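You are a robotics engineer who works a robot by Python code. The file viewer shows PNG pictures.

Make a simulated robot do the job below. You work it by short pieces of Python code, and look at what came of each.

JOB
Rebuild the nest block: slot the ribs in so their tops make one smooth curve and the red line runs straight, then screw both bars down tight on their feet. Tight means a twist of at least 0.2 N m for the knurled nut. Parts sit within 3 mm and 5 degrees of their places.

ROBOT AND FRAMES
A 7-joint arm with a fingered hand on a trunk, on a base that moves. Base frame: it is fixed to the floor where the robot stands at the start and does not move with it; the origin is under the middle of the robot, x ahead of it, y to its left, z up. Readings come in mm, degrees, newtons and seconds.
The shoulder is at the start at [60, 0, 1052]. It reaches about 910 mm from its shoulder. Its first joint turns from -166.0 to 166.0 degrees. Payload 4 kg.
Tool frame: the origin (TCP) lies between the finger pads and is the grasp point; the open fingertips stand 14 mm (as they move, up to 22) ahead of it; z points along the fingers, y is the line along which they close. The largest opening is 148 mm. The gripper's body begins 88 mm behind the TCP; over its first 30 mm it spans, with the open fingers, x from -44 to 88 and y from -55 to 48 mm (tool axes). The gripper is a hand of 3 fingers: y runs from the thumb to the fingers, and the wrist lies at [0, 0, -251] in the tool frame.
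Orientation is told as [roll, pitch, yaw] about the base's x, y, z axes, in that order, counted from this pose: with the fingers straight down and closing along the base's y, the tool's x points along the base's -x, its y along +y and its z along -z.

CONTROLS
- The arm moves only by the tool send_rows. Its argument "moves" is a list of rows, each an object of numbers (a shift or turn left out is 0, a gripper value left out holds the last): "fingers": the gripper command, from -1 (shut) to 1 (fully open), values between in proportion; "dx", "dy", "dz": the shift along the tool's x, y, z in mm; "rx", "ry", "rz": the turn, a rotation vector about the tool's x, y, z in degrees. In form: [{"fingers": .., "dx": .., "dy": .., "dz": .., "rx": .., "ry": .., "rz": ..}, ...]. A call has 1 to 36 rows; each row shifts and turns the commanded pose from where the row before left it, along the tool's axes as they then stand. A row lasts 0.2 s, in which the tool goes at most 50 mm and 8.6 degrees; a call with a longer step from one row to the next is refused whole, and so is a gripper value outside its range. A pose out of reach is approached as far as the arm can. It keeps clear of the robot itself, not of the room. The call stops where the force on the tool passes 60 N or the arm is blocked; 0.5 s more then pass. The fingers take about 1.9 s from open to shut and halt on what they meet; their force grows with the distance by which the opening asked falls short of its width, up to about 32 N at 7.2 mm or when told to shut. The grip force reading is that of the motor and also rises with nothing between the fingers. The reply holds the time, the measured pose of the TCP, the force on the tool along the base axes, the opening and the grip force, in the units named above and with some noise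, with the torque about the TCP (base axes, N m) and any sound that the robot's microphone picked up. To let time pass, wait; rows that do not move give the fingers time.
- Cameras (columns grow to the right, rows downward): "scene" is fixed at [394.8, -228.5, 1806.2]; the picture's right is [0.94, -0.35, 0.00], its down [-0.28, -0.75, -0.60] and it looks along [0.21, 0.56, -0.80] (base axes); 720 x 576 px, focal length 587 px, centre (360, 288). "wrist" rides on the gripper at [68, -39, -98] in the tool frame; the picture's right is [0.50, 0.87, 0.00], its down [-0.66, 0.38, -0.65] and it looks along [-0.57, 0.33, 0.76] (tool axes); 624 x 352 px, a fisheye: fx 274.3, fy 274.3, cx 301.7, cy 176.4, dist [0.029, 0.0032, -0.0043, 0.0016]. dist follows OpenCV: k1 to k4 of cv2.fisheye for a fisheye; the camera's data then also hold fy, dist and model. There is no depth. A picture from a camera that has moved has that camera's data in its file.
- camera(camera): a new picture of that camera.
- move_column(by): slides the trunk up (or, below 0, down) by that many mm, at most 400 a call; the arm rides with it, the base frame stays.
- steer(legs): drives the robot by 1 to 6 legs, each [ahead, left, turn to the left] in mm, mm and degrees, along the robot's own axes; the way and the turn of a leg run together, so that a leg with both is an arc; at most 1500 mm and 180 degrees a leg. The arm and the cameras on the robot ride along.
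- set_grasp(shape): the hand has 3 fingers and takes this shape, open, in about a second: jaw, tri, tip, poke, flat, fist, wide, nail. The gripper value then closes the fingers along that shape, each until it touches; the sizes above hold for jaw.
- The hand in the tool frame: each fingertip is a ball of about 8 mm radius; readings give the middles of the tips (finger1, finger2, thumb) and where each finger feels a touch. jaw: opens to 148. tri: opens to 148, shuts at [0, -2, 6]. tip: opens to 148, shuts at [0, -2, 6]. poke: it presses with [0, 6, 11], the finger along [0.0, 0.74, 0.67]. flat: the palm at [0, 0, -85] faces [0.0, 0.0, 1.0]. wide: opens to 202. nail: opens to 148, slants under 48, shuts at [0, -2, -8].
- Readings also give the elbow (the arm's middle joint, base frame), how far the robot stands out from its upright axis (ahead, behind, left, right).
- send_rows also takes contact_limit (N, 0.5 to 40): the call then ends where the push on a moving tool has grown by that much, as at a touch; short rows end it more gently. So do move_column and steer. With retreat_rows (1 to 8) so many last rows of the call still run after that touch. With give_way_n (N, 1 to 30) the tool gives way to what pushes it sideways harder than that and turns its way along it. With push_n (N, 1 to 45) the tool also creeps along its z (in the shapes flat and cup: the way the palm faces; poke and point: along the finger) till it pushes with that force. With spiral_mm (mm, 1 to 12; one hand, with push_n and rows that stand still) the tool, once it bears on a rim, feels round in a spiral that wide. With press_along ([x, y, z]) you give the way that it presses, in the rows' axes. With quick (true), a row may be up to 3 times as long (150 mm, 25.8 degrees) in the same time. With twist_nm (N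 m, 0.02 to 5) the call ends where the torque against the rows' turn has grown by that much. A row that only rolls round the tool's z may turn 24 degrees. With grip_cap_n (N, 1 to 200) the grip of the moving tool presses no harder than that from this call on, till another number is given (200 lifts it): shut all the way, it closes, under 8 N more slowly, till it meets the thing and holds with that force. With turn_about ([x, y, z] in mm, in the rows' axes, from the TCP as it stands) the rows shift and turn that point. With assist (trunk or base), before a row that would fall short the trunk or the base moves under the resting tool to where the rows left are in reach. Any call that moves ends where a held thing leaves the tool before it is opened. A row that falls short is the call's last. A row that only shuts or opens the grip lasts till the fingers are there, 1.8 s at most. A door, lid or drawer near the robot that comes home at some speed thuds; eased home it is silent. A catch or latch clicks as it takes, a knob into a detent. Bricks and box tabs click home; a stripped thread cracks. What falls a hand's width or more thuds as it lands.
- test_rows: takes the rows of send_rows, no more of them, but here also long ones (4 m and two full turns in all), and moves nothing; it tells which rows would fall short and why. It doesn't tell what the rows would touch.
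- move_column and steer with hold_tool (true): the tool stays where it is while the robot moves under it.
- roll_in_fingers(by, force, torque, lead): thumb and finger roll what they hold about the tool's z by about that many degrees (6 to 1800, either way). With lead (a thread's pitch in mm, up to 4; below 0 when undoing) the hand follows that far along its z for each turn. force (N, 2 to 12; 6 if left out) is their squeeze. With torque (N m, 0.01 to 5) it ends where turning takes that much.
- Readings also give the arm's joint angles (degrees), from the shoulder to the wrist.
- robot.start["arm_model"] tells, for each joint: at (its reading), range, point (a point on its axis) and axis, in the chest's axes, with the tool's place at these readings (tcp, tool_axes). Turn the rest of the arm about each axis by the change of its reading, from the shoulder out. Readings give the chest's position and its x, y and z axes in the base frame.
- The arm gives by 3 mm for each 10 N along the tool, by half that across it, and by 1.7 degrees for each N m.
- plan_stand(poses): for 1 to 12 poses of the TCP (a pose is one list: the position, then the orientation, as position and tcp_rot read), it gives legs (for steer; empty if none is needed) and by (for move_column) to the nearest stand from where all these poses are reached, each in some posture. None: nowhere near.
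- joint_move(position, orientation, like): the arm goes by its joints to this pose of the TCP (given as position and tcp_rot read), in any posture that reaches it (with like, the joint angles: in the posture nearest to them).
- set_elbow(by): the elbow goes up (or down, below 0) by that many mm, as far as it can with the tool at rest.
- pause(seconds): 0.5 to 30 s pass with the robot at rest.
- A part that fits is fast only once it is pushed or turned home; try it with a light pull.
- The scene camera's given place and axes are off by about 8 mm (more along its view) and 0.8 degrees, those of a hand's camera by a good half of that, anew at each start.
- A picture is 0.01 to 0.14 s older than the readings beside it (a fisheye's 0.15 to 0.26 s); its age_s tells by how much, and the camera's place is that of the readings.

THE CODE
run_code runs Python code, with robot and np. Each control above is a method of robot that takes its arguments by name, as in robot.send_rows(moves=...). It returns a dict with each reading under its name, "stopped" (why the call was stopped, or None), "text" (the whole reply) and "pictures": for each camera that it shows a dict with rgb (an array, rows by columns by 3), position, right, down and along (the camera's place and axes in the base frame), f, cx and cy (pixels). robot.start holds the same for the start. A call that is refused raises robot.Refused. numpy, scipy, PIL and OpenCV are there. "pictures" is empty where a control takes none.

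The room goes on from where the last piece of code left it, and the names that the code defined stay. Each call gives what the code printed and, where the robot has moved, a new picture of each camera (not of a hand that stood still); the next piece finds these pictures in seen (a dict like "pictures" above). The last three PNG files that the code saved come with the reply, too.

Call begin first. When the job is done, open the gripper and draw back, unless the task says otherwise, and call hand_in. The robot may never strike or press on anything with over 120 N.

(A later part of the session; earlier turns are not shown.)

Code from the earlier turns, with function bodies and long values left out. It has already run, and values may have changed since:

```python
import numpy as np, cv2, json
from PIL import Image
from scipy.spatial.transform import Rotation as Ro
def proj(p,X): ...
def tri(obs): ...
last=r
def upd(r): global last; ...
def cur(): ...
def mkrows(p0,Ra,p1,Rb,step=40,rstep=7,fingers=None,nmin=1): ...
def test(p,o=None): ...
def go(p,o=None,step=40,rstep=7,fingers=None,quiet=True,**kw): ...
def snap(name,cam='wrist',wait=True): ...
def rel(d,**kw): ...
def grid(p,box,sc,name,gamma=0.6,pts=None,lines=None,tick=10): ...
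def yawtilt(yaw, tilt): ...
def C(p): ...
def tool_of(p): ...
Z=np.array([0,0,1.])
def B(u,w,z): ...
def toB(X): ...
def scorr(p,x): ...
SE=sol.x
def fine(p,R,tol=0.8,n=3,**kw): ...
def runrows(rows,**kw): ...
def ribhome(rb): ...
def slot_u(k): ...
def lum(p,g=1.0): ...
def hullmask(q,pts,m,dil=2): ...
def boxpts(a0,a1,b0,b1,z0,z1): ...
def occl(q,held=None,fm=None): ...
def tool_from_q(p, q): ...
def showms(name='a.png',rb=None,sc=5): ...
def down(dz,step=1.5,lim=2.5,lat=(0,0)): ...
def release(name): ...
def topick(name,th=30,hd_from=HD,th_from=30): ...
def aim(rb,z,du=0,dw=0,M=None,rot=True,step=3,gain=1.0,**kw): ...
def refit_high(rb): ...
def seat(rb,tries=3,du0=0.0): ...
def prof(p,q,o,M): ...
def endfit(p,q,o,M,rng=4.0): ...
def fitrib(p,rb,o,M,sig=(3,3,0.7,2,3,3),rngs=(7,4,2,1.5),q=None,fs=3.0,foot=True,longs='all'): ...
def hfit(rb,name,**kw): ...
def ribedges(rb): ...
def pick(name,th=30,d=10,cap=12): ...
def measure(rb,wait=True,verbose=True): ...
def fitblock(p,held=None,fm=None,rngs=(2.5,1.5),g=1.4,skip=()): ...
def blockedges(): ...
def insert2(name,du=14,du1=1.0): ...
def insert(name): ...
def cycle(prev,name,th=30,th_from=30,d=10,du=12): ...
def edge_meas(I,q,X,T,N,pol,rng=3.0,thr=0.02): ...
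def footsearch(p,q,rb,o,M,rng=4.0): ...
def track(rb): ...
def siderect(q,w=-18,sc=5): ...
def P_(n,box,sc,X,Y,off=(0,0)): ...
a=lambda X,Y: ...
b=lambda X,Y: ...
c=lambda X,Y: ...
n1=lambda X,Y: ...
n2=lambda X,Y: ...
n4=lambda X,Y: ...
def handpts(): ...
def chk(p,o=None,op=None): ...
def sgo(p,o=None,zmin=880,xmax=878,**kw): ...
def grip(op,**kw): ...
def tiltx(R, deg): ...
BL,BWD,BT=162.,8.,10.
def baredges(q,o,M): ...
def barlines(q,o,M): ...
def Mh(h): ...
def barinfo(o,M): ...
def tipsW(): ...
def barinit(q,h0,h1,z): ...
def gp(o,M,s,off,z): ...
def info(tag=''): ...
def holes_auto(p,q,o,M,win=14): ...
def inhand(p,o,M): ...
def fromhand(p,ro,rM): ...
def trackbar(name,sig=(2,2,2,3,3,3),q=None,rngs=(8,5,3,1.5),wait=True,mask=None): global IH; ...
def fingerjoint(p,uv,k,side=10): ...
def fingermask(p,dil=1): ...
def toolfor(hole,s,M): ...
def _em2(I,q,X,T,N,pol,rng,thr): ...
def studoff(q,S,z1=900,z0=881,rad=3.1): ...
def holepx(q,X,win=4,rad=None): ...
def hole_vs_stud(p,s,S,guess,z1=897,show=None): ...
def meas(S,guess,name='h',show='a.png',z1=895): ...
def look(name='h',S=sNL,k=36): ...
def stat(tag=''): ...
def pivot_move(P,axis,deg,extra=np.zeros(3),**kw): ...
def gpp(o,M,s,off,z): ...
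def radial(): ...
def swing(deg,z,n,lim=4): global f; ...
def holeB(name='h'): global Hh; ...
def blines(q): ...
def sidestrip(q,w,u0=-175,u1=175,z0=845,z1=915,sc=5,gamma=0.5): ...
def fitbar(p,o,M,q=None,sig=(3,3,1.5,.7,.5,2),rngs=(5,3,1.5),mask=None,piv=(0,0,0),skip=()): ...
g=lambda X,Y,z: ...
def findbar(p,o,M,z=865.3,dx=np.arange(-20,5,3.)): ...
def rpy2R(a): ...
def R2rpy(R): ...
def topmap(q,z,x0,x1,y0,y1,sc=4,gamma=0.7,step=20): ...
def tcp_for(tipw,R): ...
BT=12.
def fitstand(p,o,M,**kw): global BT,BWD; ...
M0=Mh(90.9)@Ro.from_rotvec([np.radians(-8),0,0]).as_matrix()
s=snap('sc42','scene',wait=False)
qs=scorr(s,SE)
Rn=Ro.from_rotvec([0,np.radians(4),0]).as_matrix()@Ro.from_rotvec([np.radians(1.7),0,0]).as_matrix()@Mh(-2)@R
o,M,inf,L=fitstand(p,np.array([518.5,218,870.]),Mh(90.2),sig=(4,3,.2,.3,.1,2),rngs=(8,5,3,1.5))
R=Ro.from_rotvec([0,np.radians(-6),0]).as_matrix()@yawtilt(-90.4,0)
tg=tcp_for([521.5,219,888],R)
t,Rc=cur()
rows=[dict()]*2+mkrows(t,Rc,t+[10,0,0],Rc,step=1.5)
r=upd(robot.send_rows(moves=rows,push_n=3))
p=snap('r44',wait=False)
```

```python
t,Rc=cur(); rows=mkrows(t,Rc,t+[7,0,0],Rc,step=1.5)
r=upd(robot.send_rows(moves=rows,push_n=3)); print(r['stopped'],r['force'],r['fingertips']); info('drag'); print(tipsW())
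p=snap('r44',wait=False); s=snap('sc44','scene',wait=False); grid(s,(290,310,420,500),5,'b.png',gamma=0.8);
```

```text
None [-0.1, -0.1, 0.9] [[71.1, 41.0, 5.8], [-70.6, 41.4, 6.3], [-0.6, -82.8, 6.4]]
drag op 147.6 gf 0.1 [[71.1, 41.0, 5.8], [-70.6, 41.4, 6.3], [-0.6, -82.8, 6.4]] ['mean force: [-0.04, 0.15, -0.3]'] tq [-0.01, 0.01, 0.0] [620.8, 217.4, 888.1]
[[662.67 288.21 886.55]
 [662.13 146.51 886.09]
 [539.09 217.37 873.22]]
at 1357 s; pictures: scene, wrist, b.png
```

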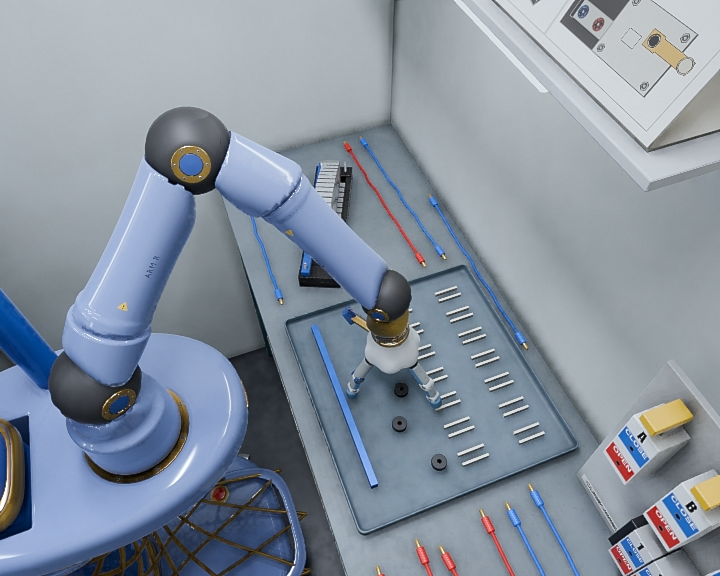

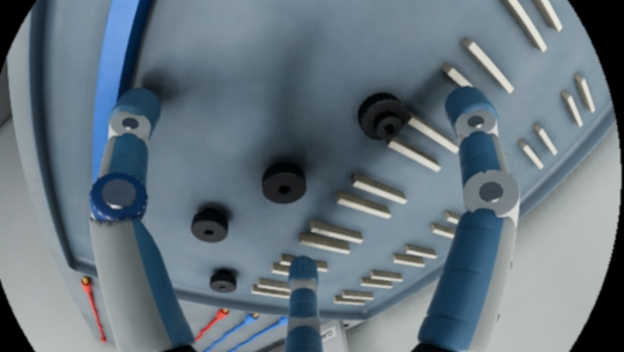

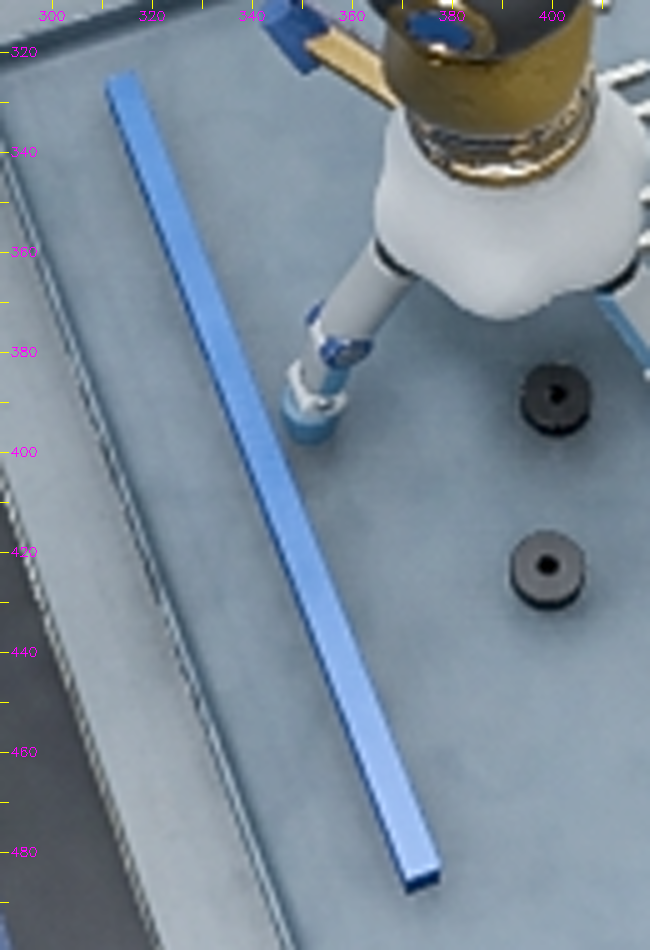

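```python
rel([0,0,35]); p=snap('r45')
o,M,inf,L=fitstand(p,np.array([514.5,219,870.]),Mh(89.5),sig=(4,3,.2,.3,.1,2),rngs=(8,5,3,1.5)); print(barinfo(o,M),inf['res'])
upd(robot.set_grasp(shape='wide')); print(last['fingertips'])
tip=np.array(last['fingertips'][2]); R=Ro.from_rotvec([0,np.radians(-4),0]).as_matrix()@yawtilt(-90.4,0)
xe=o[0]+6
tg=tcp_for([xe-2,219,888],R)
sgo(tg+[0,0,15],R); go(tg,R,step=10); t,Rt,p=fine(tg,R,tol=0.6); print(tipsW())
r=go(tg-[0,0,16],R,step=2,contact_limit=2.5); info('touch'); print(tipsW()[2])
p=snap('r45',wait=False)
```

```text
{'o': array([517.83, 218.95, 870.01]), 'hd': np.float64(89.22), 'pitch': np.float64(-0.0), 'roll': np.float64(0.4)} {0: (10, -0.23), 1: (11, 0.5), 4: (11, -0.29)}
[[94.5, 53.8, -11.8], [-93.7, 54.8, -12.0], [0.1, -108.7, -13.1]]
go [631.17 218.14 882.51] err [-0.37 -3.84 -2.11] 0.39
[[685.42 312.05 896.38]
 [686.82 121.24 896.87]
 [522.4  218.48 887.14]]
STOPPED: stopped in row 8: the force on the tool changed by as much as was asked; the commanded pose now lies on the row's line, as far along as the tool got
touch op 201.5 gf 0.0 [[94.5, 53.8, -11.8], [-96.3, 56.2, -11.8], [0.1, -109.0, -12.9]] ['mean force: [0.2, 0.47, 0.95]', 'touch: [-, -, [-0.3, -109.5, -6.7]]'] tq [-0.04, 0.13, 0.02] [633.0, 217.0, 870.6]
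[523.41 217.82 876.63]
at 1366 s; pictures: scene, wrist
```

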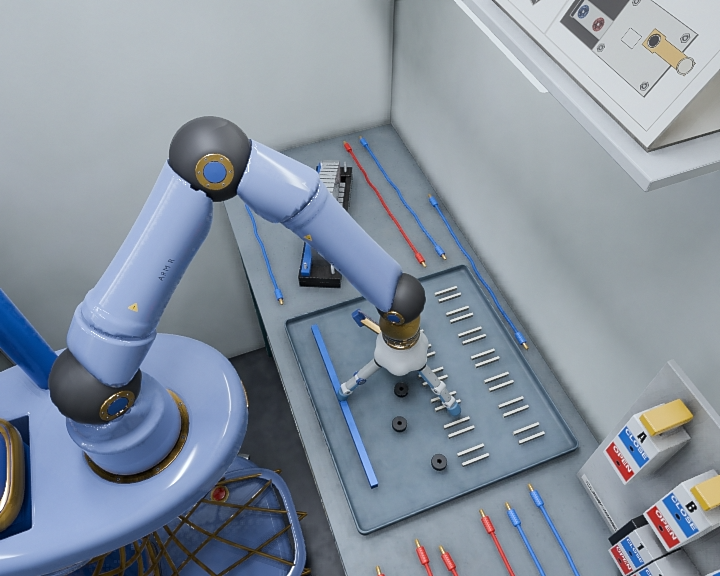

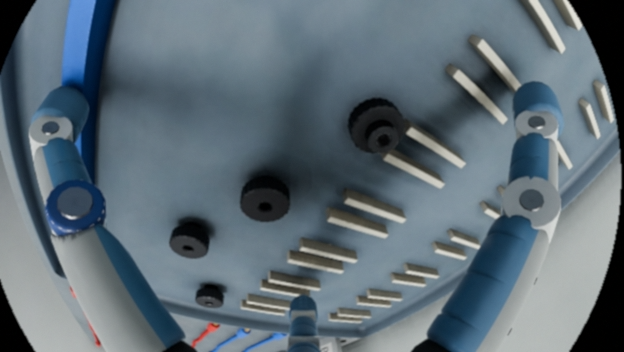

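```python
r=rel([0,0,-2]); info('a'); print(tipsW()[2])
t,Rc=cur(); r=runrows(mkrows(t,Rc,t+[6,0,-2],Rc,step=1.5),contact_limit=8); info('b'); print(tipsW()[2])
t,Rc=cur(); r=runrows(mkrows(t,Rc,t+[3,0,-6],Rc,step=1.5),contact_limit=8); info('c'); print(tipsW()[2])
p=snap('r46',wait=False); s=snap('sc44','scene',wait=False); grid(s,(290,310,420,500),5,'b.png',gamma=0.8);
```

```text
a op 201.0 gf 0.1 [[94.5, 53.8, -11.8], [-96.3, 56.2, -11.8], [-0.2, -109.9, -13.7]] ['mean force: [0.04, -0.14, 3.12]', 'touch: [-, -, [0.1, -110.3, -7.6]]'] tq [-0.02, 0.33, 0.01] [633.1, 217.6, 868.7]
[522.58 217.92 875.86]
b op 201.1 gf 0.1 [[94.5, 53.8, -11.8], [-96.3, 56.2, -11.8], [0.3, -108.8, -13.6]] ['mean force: [-0.97, 0.13, 5.53]', 'touch: [-, -, [-1.3, -114.6, -7.6]]'] tq [0.0, 0.65, -0.03] [638.1, 217.2, 867.8]
[528.78 218.01 876.26]
c op 201.2 gf 0.0 [[94.5, 53.8, -11.8], [-96.3, 56.2, -11.8], [0.0, -110.1, -14.4]] ['mean force: [-0.52, 0.68, 12.3]', 'touch: [-, -, [-1.0, -115.7, -9.1]]'] tq [0.02, 1.44, -0.07] [639.6, 217.3, 863.7]
[529.21 218.22 875.6 ]
at 1372 s; pictures: scene, wrist, b.png
```

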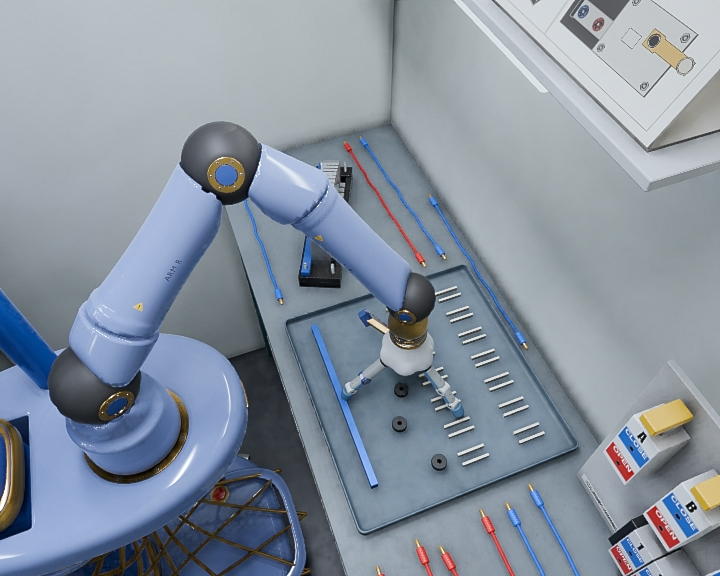

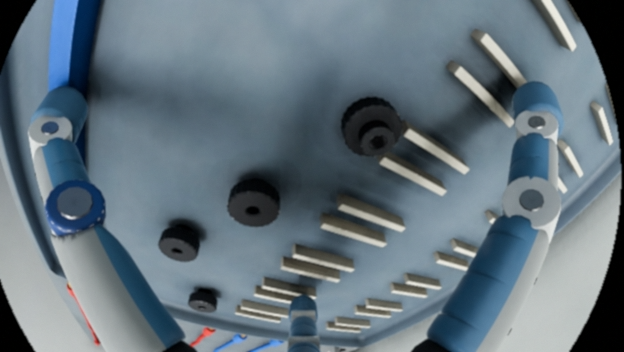

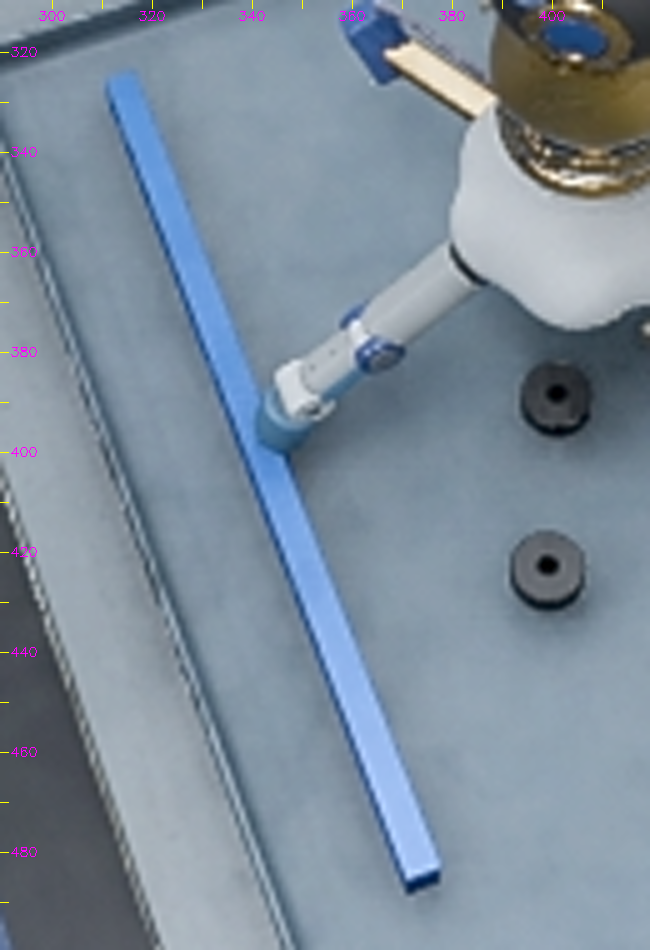

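```python
rel([0,0,10]); rel([0,0,35]); upd(robot.set_grasp(shape='tri'))
def lowfinger(yaw,k,deg):
    R=yawtilt(yaw,0); e=R@np.array(last['fingertips'][k]); e[2]=0; e/=np.linalg.norm(e)
    return Ro.from_rotvec(np.cross(Z,e)*np.radians(deg)).as_matrix()@R
R=lowfinger(-75,0,3.5); tip=np.array(last['fingertips'][0]); print((R@np.array(last['fingertips']).T).T)
tg=tcp_for([522,219,888],R)
sgo(tg+[0,0,25],R); p=snap('r47')
o,M,inf,L=fitstand(p,np.array([517.5,219,870.]),Mh(89.3),sig=(4,3,.2,.3,.1,2),rngs=(8,5,3,1.5)); print(barinfo(o,M),inf['res'])
xe=o[0]+6; tg=tcp_for([xe-1.5,219,888],R)
go(tg,R,step=10); t,Rt,p=fine(tg,R,tol=0.6); print(tipsW())
r=go(tg-[0,0,16],R,step=2,contact_limit=3); info('touch'); print(tipsW()[0])
t,Rc=cur(); r=runrows(mkrows(t,Rc,t+[5,0,-1.5],Rc,step=1.0),contact_limit=8); info('b'); print(tipsW()[0])
s=snap('sc44','scene',wait=False); grid(s,(290,310,420,500),5,'b.png',gamma=0.8);
```

```text
[[ 22.33  80.28 -10.81]
 [ 57.84 -59.2   -3.57]
 [-78.82 -21.43  -4.46]]
{'o': array([517.98, 218.69, 869.88]), 'hd': np.float64(89.37), 'pitch': np.float64(0.03), 'roll': np.float64(-1.5)} {0: (49, 0.02), 1: (5, 0.06), 3: (44, -0.11), 4: (43, 0.83)}
[[522.48 216.72 888.76]
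 [559.15  80.46 896.21]
 [422.79 116.41 895.01]]
STOPPED: stopped in row 9: the force on the tool changed by as much as was asked; the commanded pose now lies on the row's line, as far along as the tool got
touch op 147.1 gf 0.1 [[71.0, 40.8, 6.0], [-70.2, 40.8, 5.3], [0.0, -81.5, 7.0]] ['mean force: [-0.04, -0.56, 2.04]', 'touch: [[70.7, 40.8, 12.9], -, -]'] tq [0.12, -0.02, -0.03] [500.5, 140.2, 887.3]
[521.52 218.87 876.74]
b op 147.2 gf 0.0 [[71.6, 42.2, 6.5], [-70.2, 40.8, 5.3], [0.0, -81.5, 7.0]] ['mean force: [-0.46, 0.01, 4.32]', 'touch: [[76.2, 41.3, 11.7], -, -]'] tq [0.28, -0.02, 0.03] [503.5, 139.8, 886.6]
[525.56 219.47 875.85]
at 1385 s; pictures: scene, wrist, b.png
```

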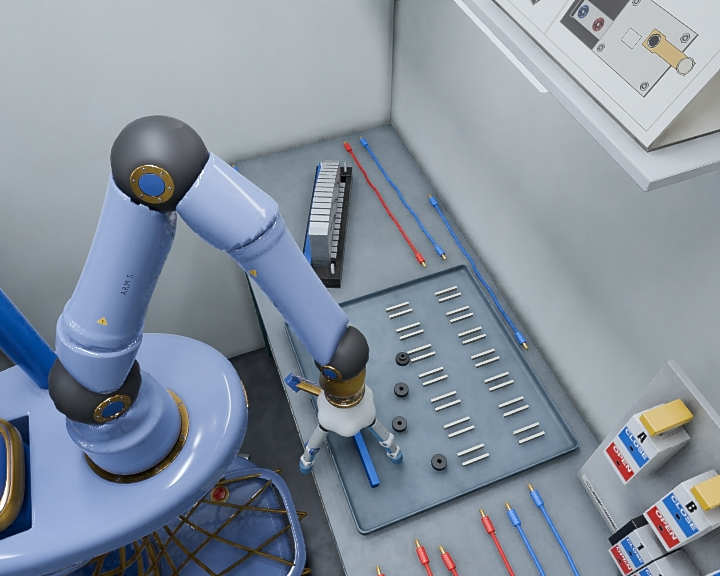

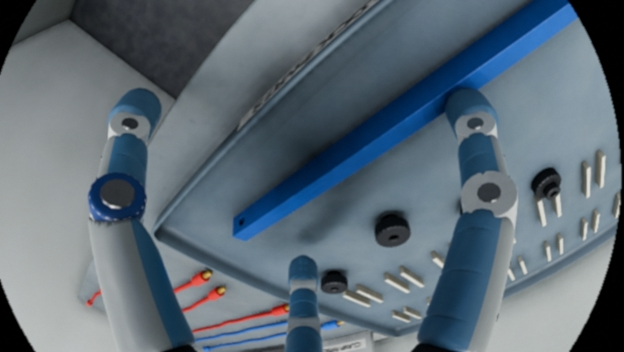

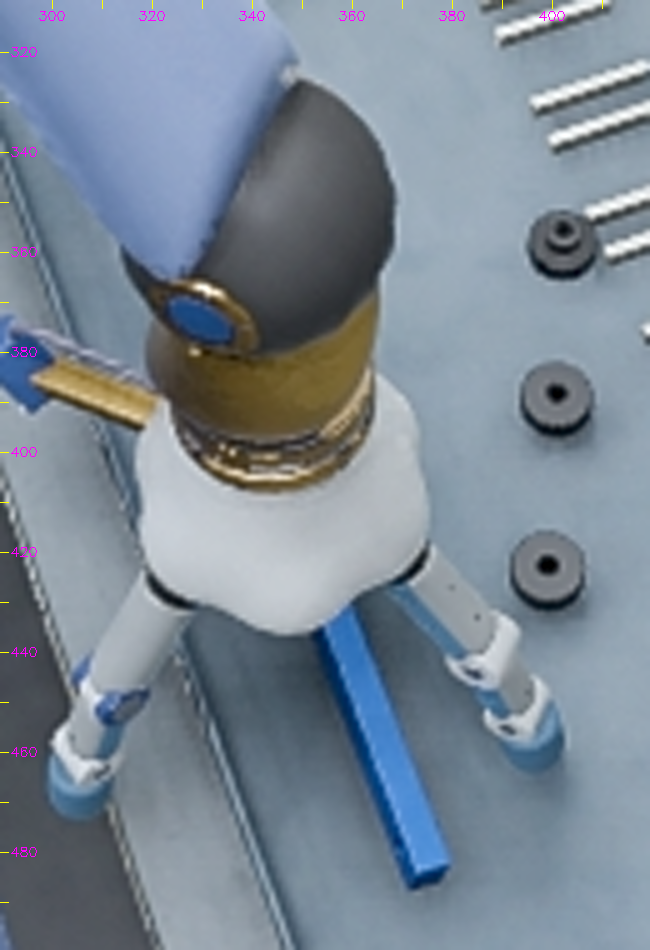

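```python
for d in [[4,0,-2],[3,0,-3]]:
    t,Rc=cur(); r=runrows(mkrows(t,Rc,t+d,Rc,step=1.0),contact_limit=8); info('b'); print(tipsW()[0])
    p=snap('r48',wait=False)
s=snap('sc44','scene',wait=False); grid(s,(290,310,420,500),5,'b.png',gamma=0.8); grid(p,(200,130,360,270),6,'a.png',gamma=0.7);
```

```text
b op 146.8 gf 0.1 [[73.4, 35.6, 6.1], [-70.2, 40.8, 5.3], [0.0, -81.5, 7.0]] ['mean force: [1.41, -0.2, 6.67]', 'touch: [[77.5, 37.5, 11.7], -, -]'] tq [0.65, -0.14, 0.08] [508.1, 138.5, 884.8]
[523.74 218.24 875.39]
b op 147.1 gf 0.1 [[71.9, 41.6, 5.4], [-70.2, 40.8, 5.3], [0.0, -81.5, 7.0]] ['mean force: [0.35, -0.62, 0.25]'] tq [0.01, -0.05, 0.0] [511.5, 139.9, 879.4]
[533.05 219.62 868.91]
at 1390 s; pictures: scene, wrist, b.png, a.png
```

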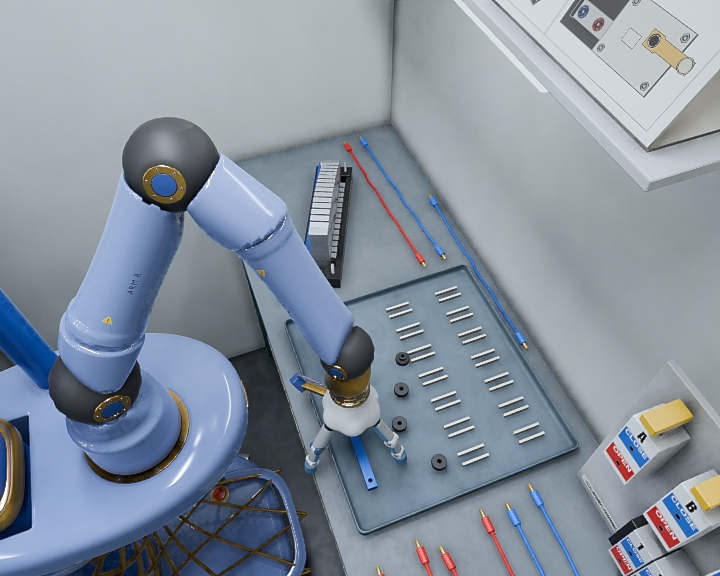

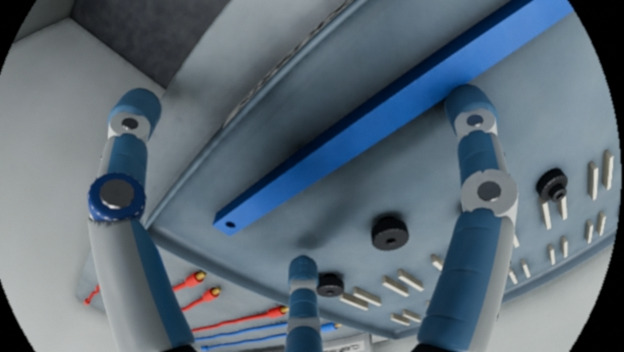

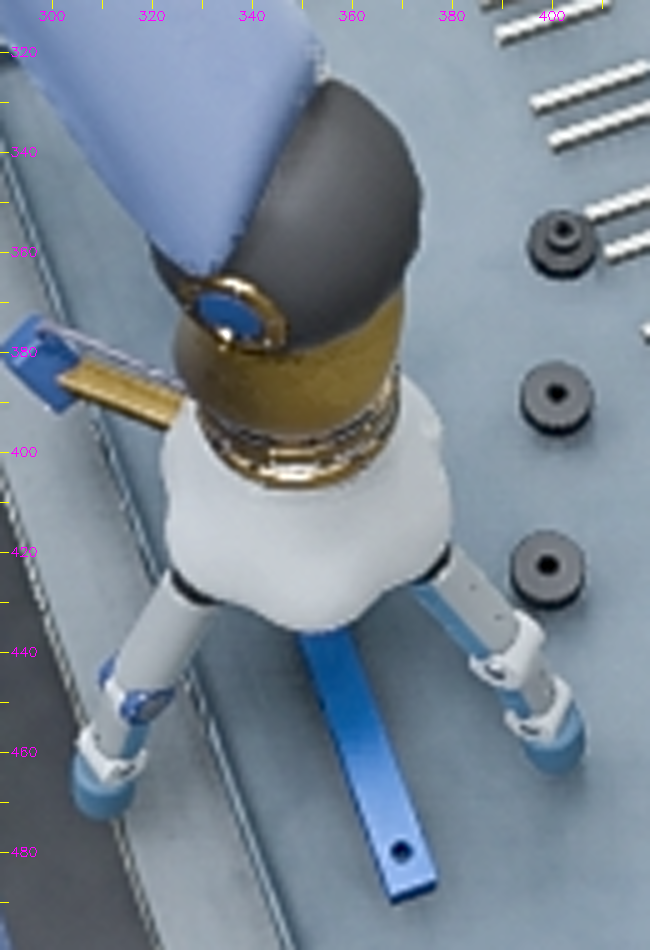

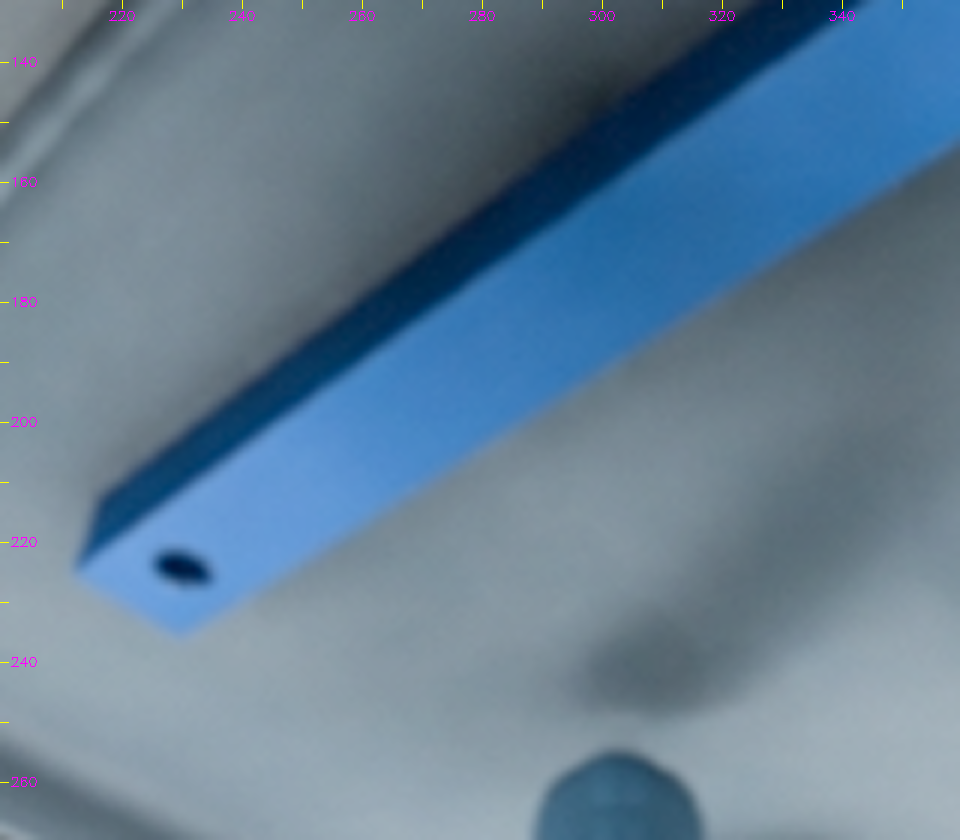

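```python
rel([1,0,8]); rel([0,0,45]); upd(robot.set_grasp(shape='nail')); grip(42)
sgo([510,215,925],yawtilt(-30.5,0)); p=snap('r49')
h=holes_auto(p,C(p),np.array([512,219,866.]),Mh(89.5),15); o,M,L=barinit(C(p),*h,866); print(h,L)
o,M,inf=fitbar(p,o,M,sig=(3,3,.3,.2,.1,2)); print(barinfo(o,M),inf['res']); bar2=(o,M)
grid(p,(20,40,600,260),3,'a.png',gamma=0.8,lines=barlines(C(p),o,M));
Image.fromarray(topmap(C(p),870,440,560,150,290,sc=5,step=10)).save('b.png')
```

```text
go [510. 215. 925.] err [-0.7  2.3 -2.6] 0.2
[(np.int64(107), np.int64(141)), (np.int64(494), np.int64(144))] 300.3508440253207
{'o': array([517.86, 217.19, 866.01]), 'hd': np.float64(88.31), 'pitch': np.float64(-0.01), 'roll': np.float64(-0.67)} {0: (35, 0.02), 1: (5, 0.15), 3: (64, -0.12), 4: (64, 1.3), 5: (5, 0.06), 99: (12, -0.01), 101: (12, 0.0)}
at 1398 s; pictures: scene, wrist, a.png, b.png
```

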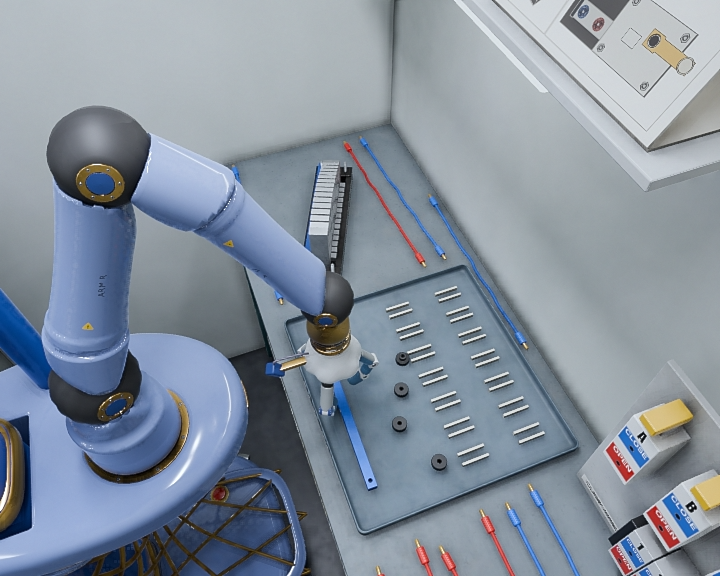

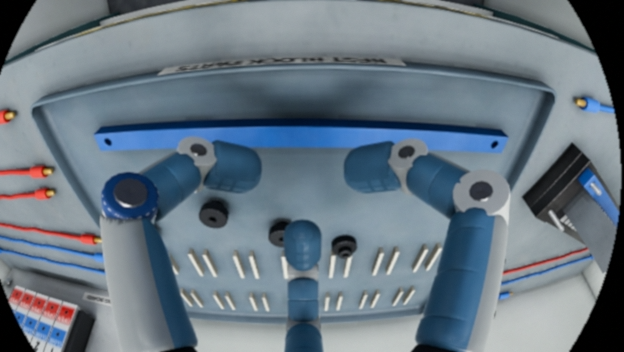

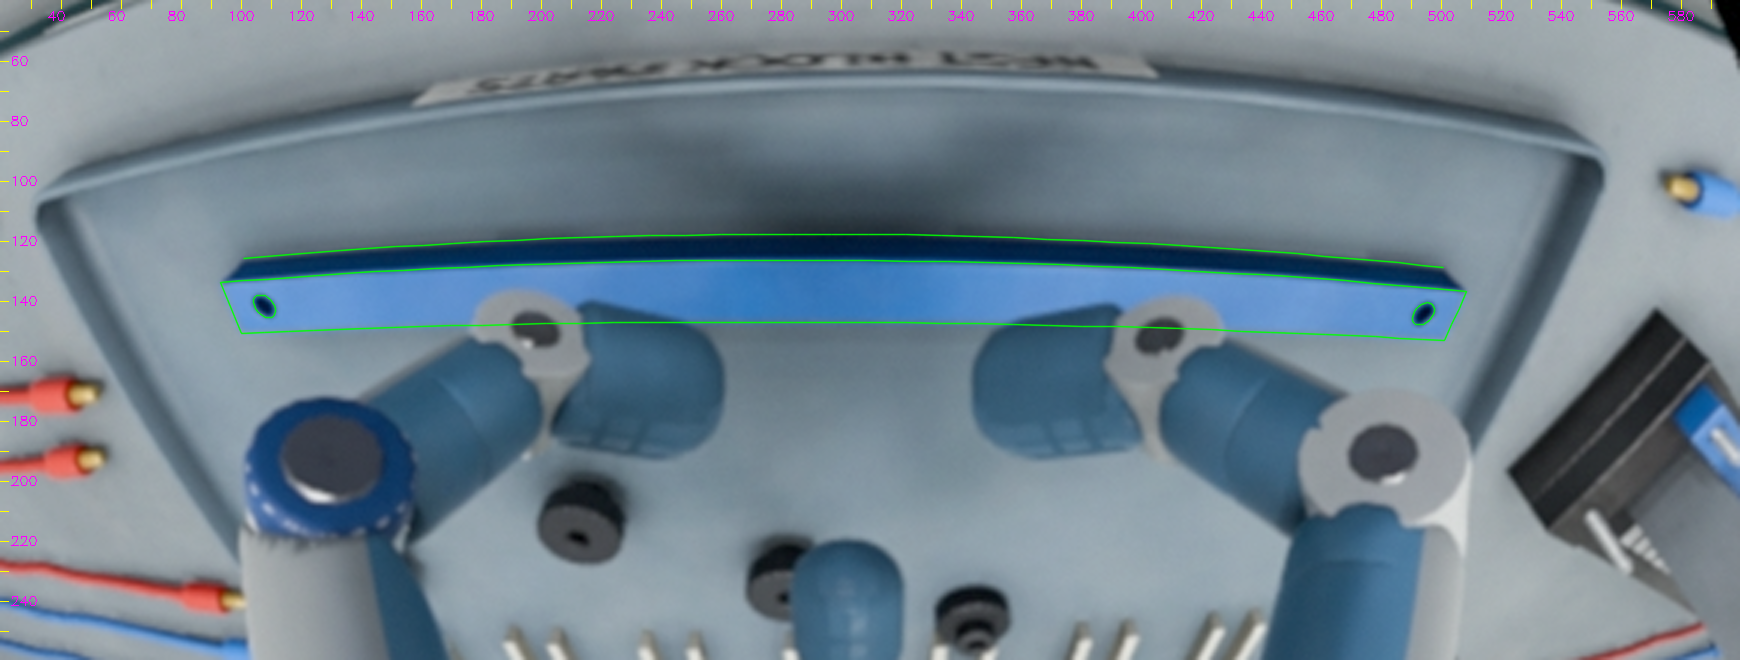

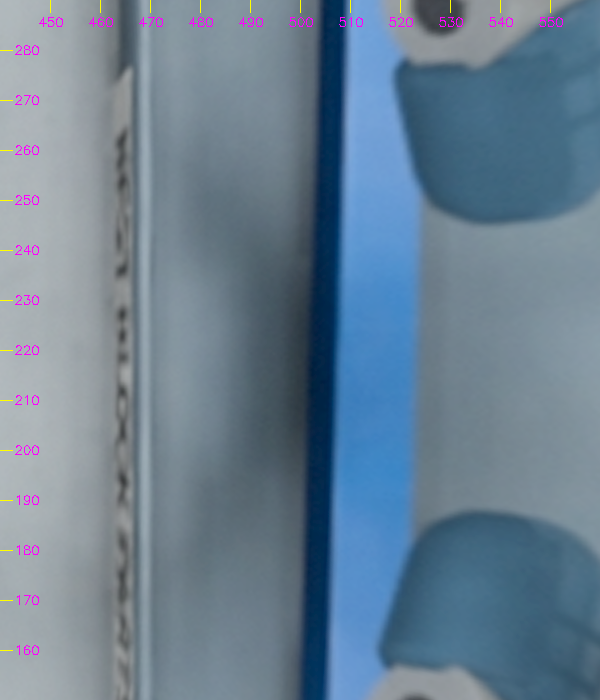

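```python
BT=10.
o,M,inf=fitbar(p,np.r_[o[:2],865.2],M,sig=(3,3,.3,.2,.1,2)); print(barinfo(o,M),inf['res'])
hd=barinfo(o,M)['hd']; R=yawtilt(hd-120,0); M=Mh(hd)
go(gp(o,M,0,4.5,880),R); t,Rt,p=fine(gp(o,M,0,4.5,872),R)
go(gp(o,M,0,4.5,862),R,step=6,contact_limit=3)
t,Rt,p=fine(gp(o,M,0,4.5,858),R,tol=0.6,contact_limit=3)
r=go(gp(o,M,0,4.5,850),R,step=2,contact_limit=2.5); info('floor')
print(M.T@(cur()[0]-o))
r=upd(robot.send_rows(moves=[dict(fingers=-1),dict(),dict()],grip_cap_n=11,push_n=3)); info('shut'); info('shut')
rel([0,0,4]); rel([0,0,8]); info('up'); upd(robot.pause(seconds=2)); info('up')
p=snap('r50'); t,Rt=tool_of(p)
h=holes_auto(p,C(p),o+[0,0,12],M,20); print(h)
o2,M2,L=barinit(C(p),*h,877); print(L)
o2,M2,inf=fitbar(p,o2,M2,sig=(3,3,3,5,2,2)); print(barinfo(o2,M2),inf['res'],M2.T@(t-o2)); IH=inhand(p,o2,M2)
grid(p,(20,100,600,260),3,'a.png',gamma=0.8,lines=barlines(C(p),o2,M2));
```

```text
{'o': array([517.81, 217.21, 865.96]), 'hd': np.float64(88.3), 'pitch': np.float64(-0.02), 'roll': np.float64(-0.8)} {0: (35, -0.06), 1: (5, 0.12), 3: (64, -0.01), 4: (64, 0.17), 5: (5, 0.01), 99: (12, -0.02), 101: (12, -0.04)}
go [513.32 217.35 862.  ] err [ 1.48 -2.25 -0.5 ] 0.5
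STOPPED: stopped in row 4: the force on the tool changed by as much as was asked; the commanded pose now lies on the row's line, as far along as the tool got
floor op 41.0 gf 0.0 [[25.1, 14.7, -7.6], [-24.4, 13.4, -8.4], [0.4, -29.4, -8.3]] ['mean force: [0.04, -0.3, 1.18]', 'touch: [-, [-20.4, 12.5, 0.4], -]'] tq [-0.03, -0.03, 0.02] [512.4, 217.5, 853.3]
[  0.13   5.42 -12.66]
shut op 18.5 gf 11.1 [[9.6, 1.6, -10.6], [-17.5, 10.0, -8.3], [-0.3, -15.3, -10.1]] ['mean force: [0.16, 0.1, 0.25]', 'touch: [[4.5, 3.4, -6.4], [-13.2, 6.8, -8.0], [-4.6, -10.4, -4.8]]'] tq [-0.01, 0.0, -0.01] [512.4, 218.1, 852.2]
shut op 18.5 gf 11.2 [[9.6, 1.6, -10.6], [-17.5, 10.0, -8.3], [-0.3, -15.3, -10.1]] ['mean force: [0.11, -0.01, -0.06]', 'touch: [[3.8, 3.2, -6.0], [-13.0, 7.2, -8.3], [-4.9, -10.4, -4.5]]'] tq [0.02, -0.01, 0.01] [512.4, 218.1, 852.2]
up op 18.5 gf 10.8 [[9.6, 1.6, -10.6], [-17.5, 10.0, -8.3], [-0.3, -15.3, -10.1]] ['mean force: [0.09, 0.03, -1.31]', 'touch: [[4.0, 3.2, -5.8], [-13.1, 6.6, -8.3], [-4.5, -11.0, -4.8]]'] tq [-0.02, 0.02, -0.01] [512.2, 218.1, 865.9]
up op 17.8 gf 11.1 [[10.7, 1.0, -10.1], [-16.9, 9.9, -9.5], [-0.1, -15.4, -9.6]] ['mean force: [-0.08, 0.07, -1.6]', 'touch: [[3.8, 3.3, -6.8], [-12.4, 6.0, -8.3], [-5.0, -10.5, -5.2]]'] tq [-0.02, 0.01, -0.01] [512.2, 218.1, 865.9]
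[(np.int64(62), np.int64(211)), (np.int64(552), np.int64(199))]
303.88721647651874
{'o': array([516.91, 216.57, 878.23]), 'hd': np.float64(90.61), 'pitch': np.float64(0.87), 'roll': np.float64(0.62)} {0: (33, -0.08), 1: (5, 0.15), 3: (26, -0.01), 4: (21, -0.76), 5: (2, -1.29), 99: (12, 0.07), 101: (12, -0.07)} [  1.49   5.99 -13.16]
at 1415 s; pictures: scene, wrist, a.png
```

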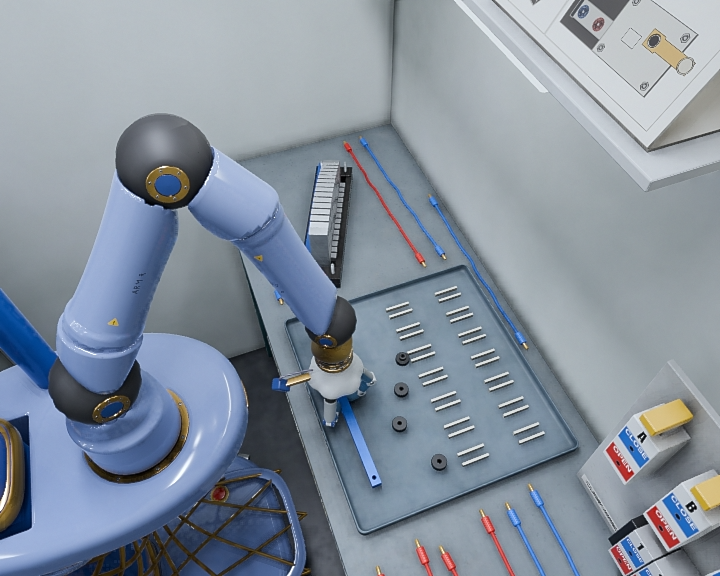

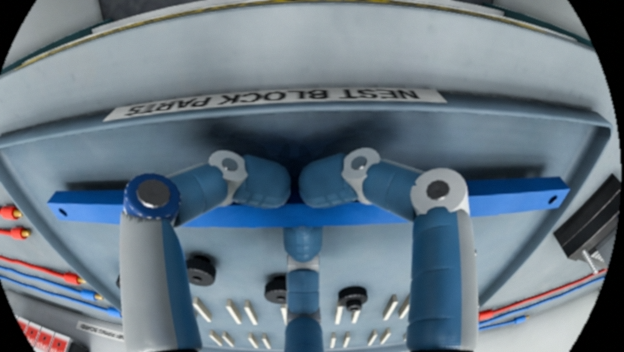

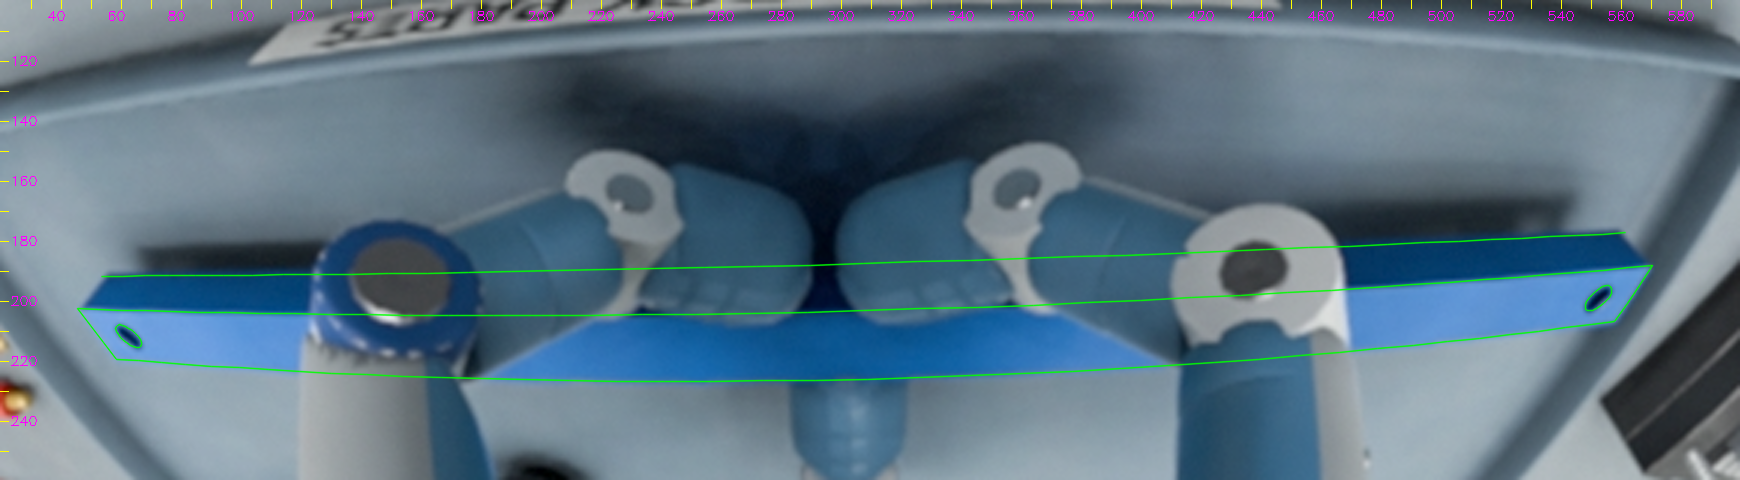

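```python
t,R=cur()
go([t[0],t[1],908],R,step=10); go([655,215,912],R,step=18)
for k in range(4):
    t,R=cur(); go([655,215,912],Mh(-45)@R,rstep=4)
info('turned'); print(last['joint angles'])
go([720,215,920],step=15)
p,o,M,inf=trackbar('r51',sig=(1,1,1,1,1,1))
r=upd(robot.steer(legs=[[0,140,0]])); print(r['stopped'],r['robot x, y, heading'],r['position']); info('base')
p,o,M,inf=trackbar('r51',sig=(1,1,1,1,1,1))
sFR=B(150,27,908.)
tg,Rg=toolfor(sFR+[0,0,24],-150,Mh(275)); print(tg,R2rpy(Rg),test(tg,Rg))
```

```text
turned op 18.7 gf 10.9 [[10.3, 2.4, -10.6], [-18.7, 9.5, -9.1], [-0.2, -14.9, -10.9]] ['mean force: [0.0, 0.15, -1.53]', 'touch: [[3.0, 3.0, -7.0], [-13.6, 5.5, -6.4], [-5.3, -10.0, -6.0]]'] tq [-0.03, -0.01, -0.02] [653.9, 214.0, 913.6]
[-41.6, 54.2, -64.3, 103.9, 56.6, 61.1, 76.3]
r51 {'o': array([713.39, 218.74, 934.87]), 'hd': np.float64(-91.38), 'pitch': np.float64(0.14), 'roll': np.float64(0.23)} tcp in bar [  2.16   6.68 -13.03] dx [-0.74 -0.48 -0.04 -0.55  0.74 -2.12]
None [132.2, 377.9, -0.1] [720.6, 354.1, 920.6]
base op 17.9 gf 11.8 [[10.5, 1.4, -9.6], [-17.9, 9.0, -8.9], [0.0, -15.2, -9.6]] ['mean force: [-0.02, -0.03, -1.92]', 'touch: [[2.9, 3.8, -6.1], [-13.7, 7.0, -7.1], [-4.8, -10.8, -6.6]]'] tq [0.01, 0.01, -0.04] [720.7, 354.6, 920.6]
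r51 {'o': array([714.74, 357.03, 934.2 ]), 'hd': np.float64(-91.35), 'pitch': np.float64(-0.94), 'roll': np.float64(-0.88)} tcp in bar [  1.55   6.73 -12.6 ] dx [ 0.84  0.18 -0.28 -1.03  1.02 -0.  ]
[735.12 601.43 919.4 ] [  0.24   1.34 154.82] every row is in reach
fingertips at the last pose, as now bent (base frame): [[744.0, 595.0, 929.0], [715.0, 600.0, 927.0], [742.0, 615.0, 929.0]]
at 1436 s; pictures: scene, wrist
```

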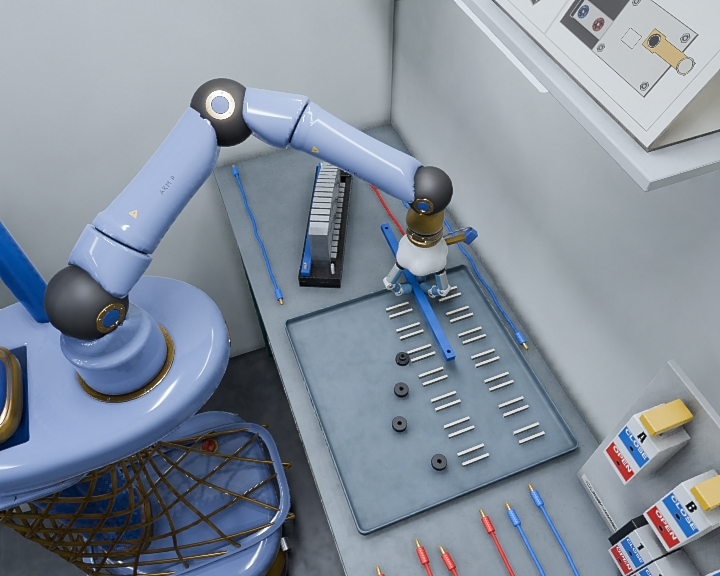

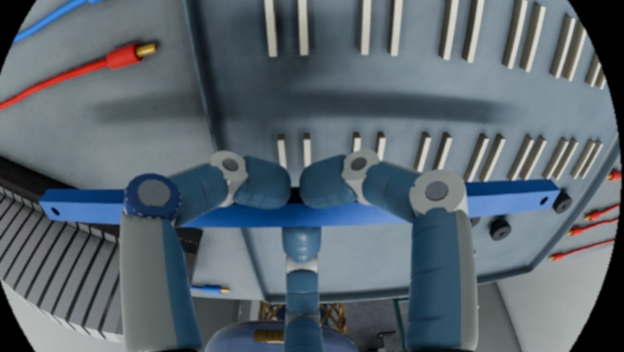

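```python
go(tg+[25,-150,2],Rg,step=18,rstep=2); go(tg+[10,0,2],Rg,step=15); info('b')
p,o,M,inf=trackbar('r52',sig=(.7,1,1,1,1,1)); print(toB(o-150*M[:,0]))
s=snap('sc52','scene',wait=False)
X,obs=hole_vs_stud(p,s,sFR,o-150*M[:,0],show='a.png',z1=895); print('model',o-150*M[:,0]-sFR)
```

```text
b op 18.3 gf 10.9 [[10.2, 1.4, -11.0], [-18.6, 10.1, -9.8], [-0.5, -15.7, -11.2]] ['mean force: [0.09, -0.15, -1.75]', 'touch: [[2.6, 3.1, -6.0], [-13.1, 5.8, -8.4], [-5.1, -10.1, -6.3]]'] tq [0.04, -0.03, 0.0] [747.0, 602.6, 922.0]
r52 {'o': array([739.52, 604.72, 934.3 ]), 'hd': np.float64(-84.52), 'pitch': np.float64(1.06), 'roll': np.float64(0.89)} tcp in bar [  1.28   6.47 -12.97] dx [ 0.13 -0.01  0.22  1.1  -1.05  0.88]
[156.13  35.18 931.52]
  off [-1.5  -0.66] 4.0 hole [ 59.21 210.74] 0.53
  off [ 0.07 -0.11] 6.3 hole [347.74 152.35] 0.18
hole-stud [ 8.88  1.56 23.27] [array([-0.2,  0.1]), array([0. , 0.1])]
model [ 9.99  2.2  23.52]
at 1442 s; pictures: scene, wrist, a.png
```

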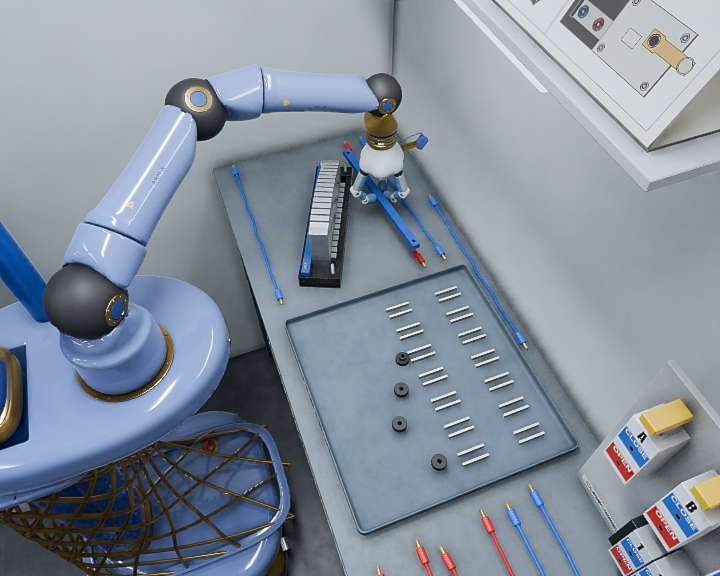

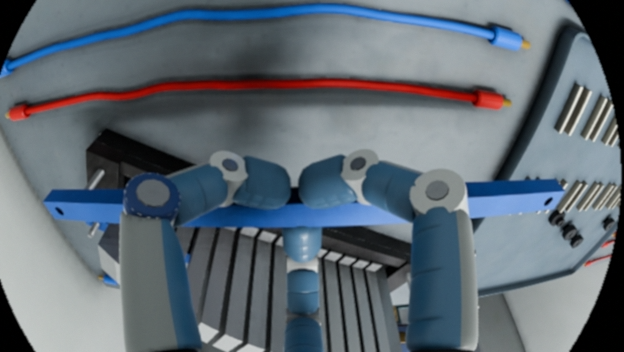

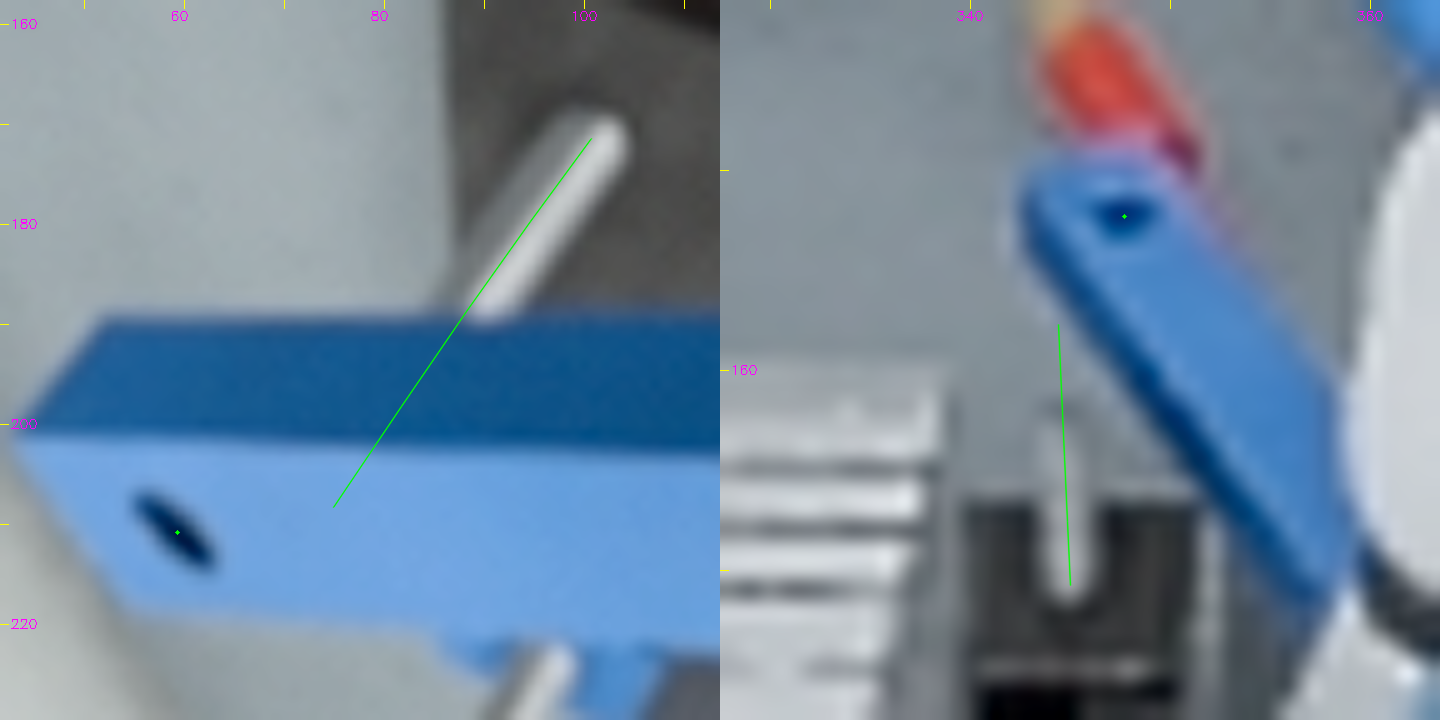

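```python
def hole_vs_stud(p,s,S,guess,z1=897,show=None,soff=(0.05,-0.1)):
    qw=C(p); qs=scorr(s,SE); obs=[]; ims=[]
    for q,k in((qw,24),(qs,12)):
        dl,c1=studoff(q,S,z1=z1) if k==24 else (np.array(soff),0)
        h,c2=holepx(q,guess,win=5 if k==24 else 2); obs.append((q,*(h-dl))); print('  off',dl,round(c1,1),'hole',h,round(c2,2))
        u,v=np.round((h+proj(q,S-20*Z)[0])/2).astype(int); u=max(u,k*3//2); k=k*3//2
        ims.append(grid(q,(u-k,v-k,u+k,v+k),720//(2*k),None,gamma=0.7,pts=[h],lines=[proj(q,np.linspace(S+12*Z,S-27*Z,5))+dl]))
    if show: Image.fromarray(np.hstack(ims)).save(show)
    X,e=tri(obs); print('hole-stud',X-S,e); return X,obs
d=sFR+[0,0,15]-X; rel(d*[1,1,0]+[0,0,-4]); rel([0,0,d[2]+4],contact_limit=2)
X=meas(sFR,sFR+[0,0,15])
for k in range(3):
    d=sFR+[0,0,13]-X
    if np.linalg.norm(d[:2])<0.7: break
    rel(d*0.8,contact_limit=2); X=meas(sFR,X+d*0.8)
info()
```

```text
off [-1.25  0.06] 3.0 hole [ 57.29 209.26] 0.48
  off [ 0.05 -0.1 ] 0 hole [345.11 156.46] 0.2
hole-stud [ 1.71 -0.24 15.13] [array([-0.2,  0.1]), array([0. , 0.1])]
  off [-1.12  0.35] 2.2 hole [ 56.58 209.1 ] 0.41
  off [ 0.05 -0.1 ] 0 hole [344.98 157.1 ] 0.16
hole-stud [ 1.23 -0.56 13.71] [array([-0.2,  0.1]), array([0. , 0.1])]
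  off [-2.46  1.02] 1.9 hole [ 56.55 209.08] 0.45
  off [ 0.05 -0.1 ] 0 hole [344.39 156.88] 0.18
hole-stud [ 0.1   0.18 13.89] [array([-0.4,  0.2]), array([0. , 0.1])]
 op 18.0 gf 10.9 [[9.9, 2.2, -11.6], [-18.2, 8.2, -9.5], [-0.5, -15.7, -11.2]] ['mean force: [-0.24, -0.06, -1.59]', 'touch: [[3.0, 3.2, -5.9], [-14.6, 6.1, -7.1], [-4.1, -10.5, -6.4]]'] tq [0.02, 0.02, 0.01] [735.7, 599.6, 911.8]
at 1447 s; pictures: scene, wrist, a.png
```

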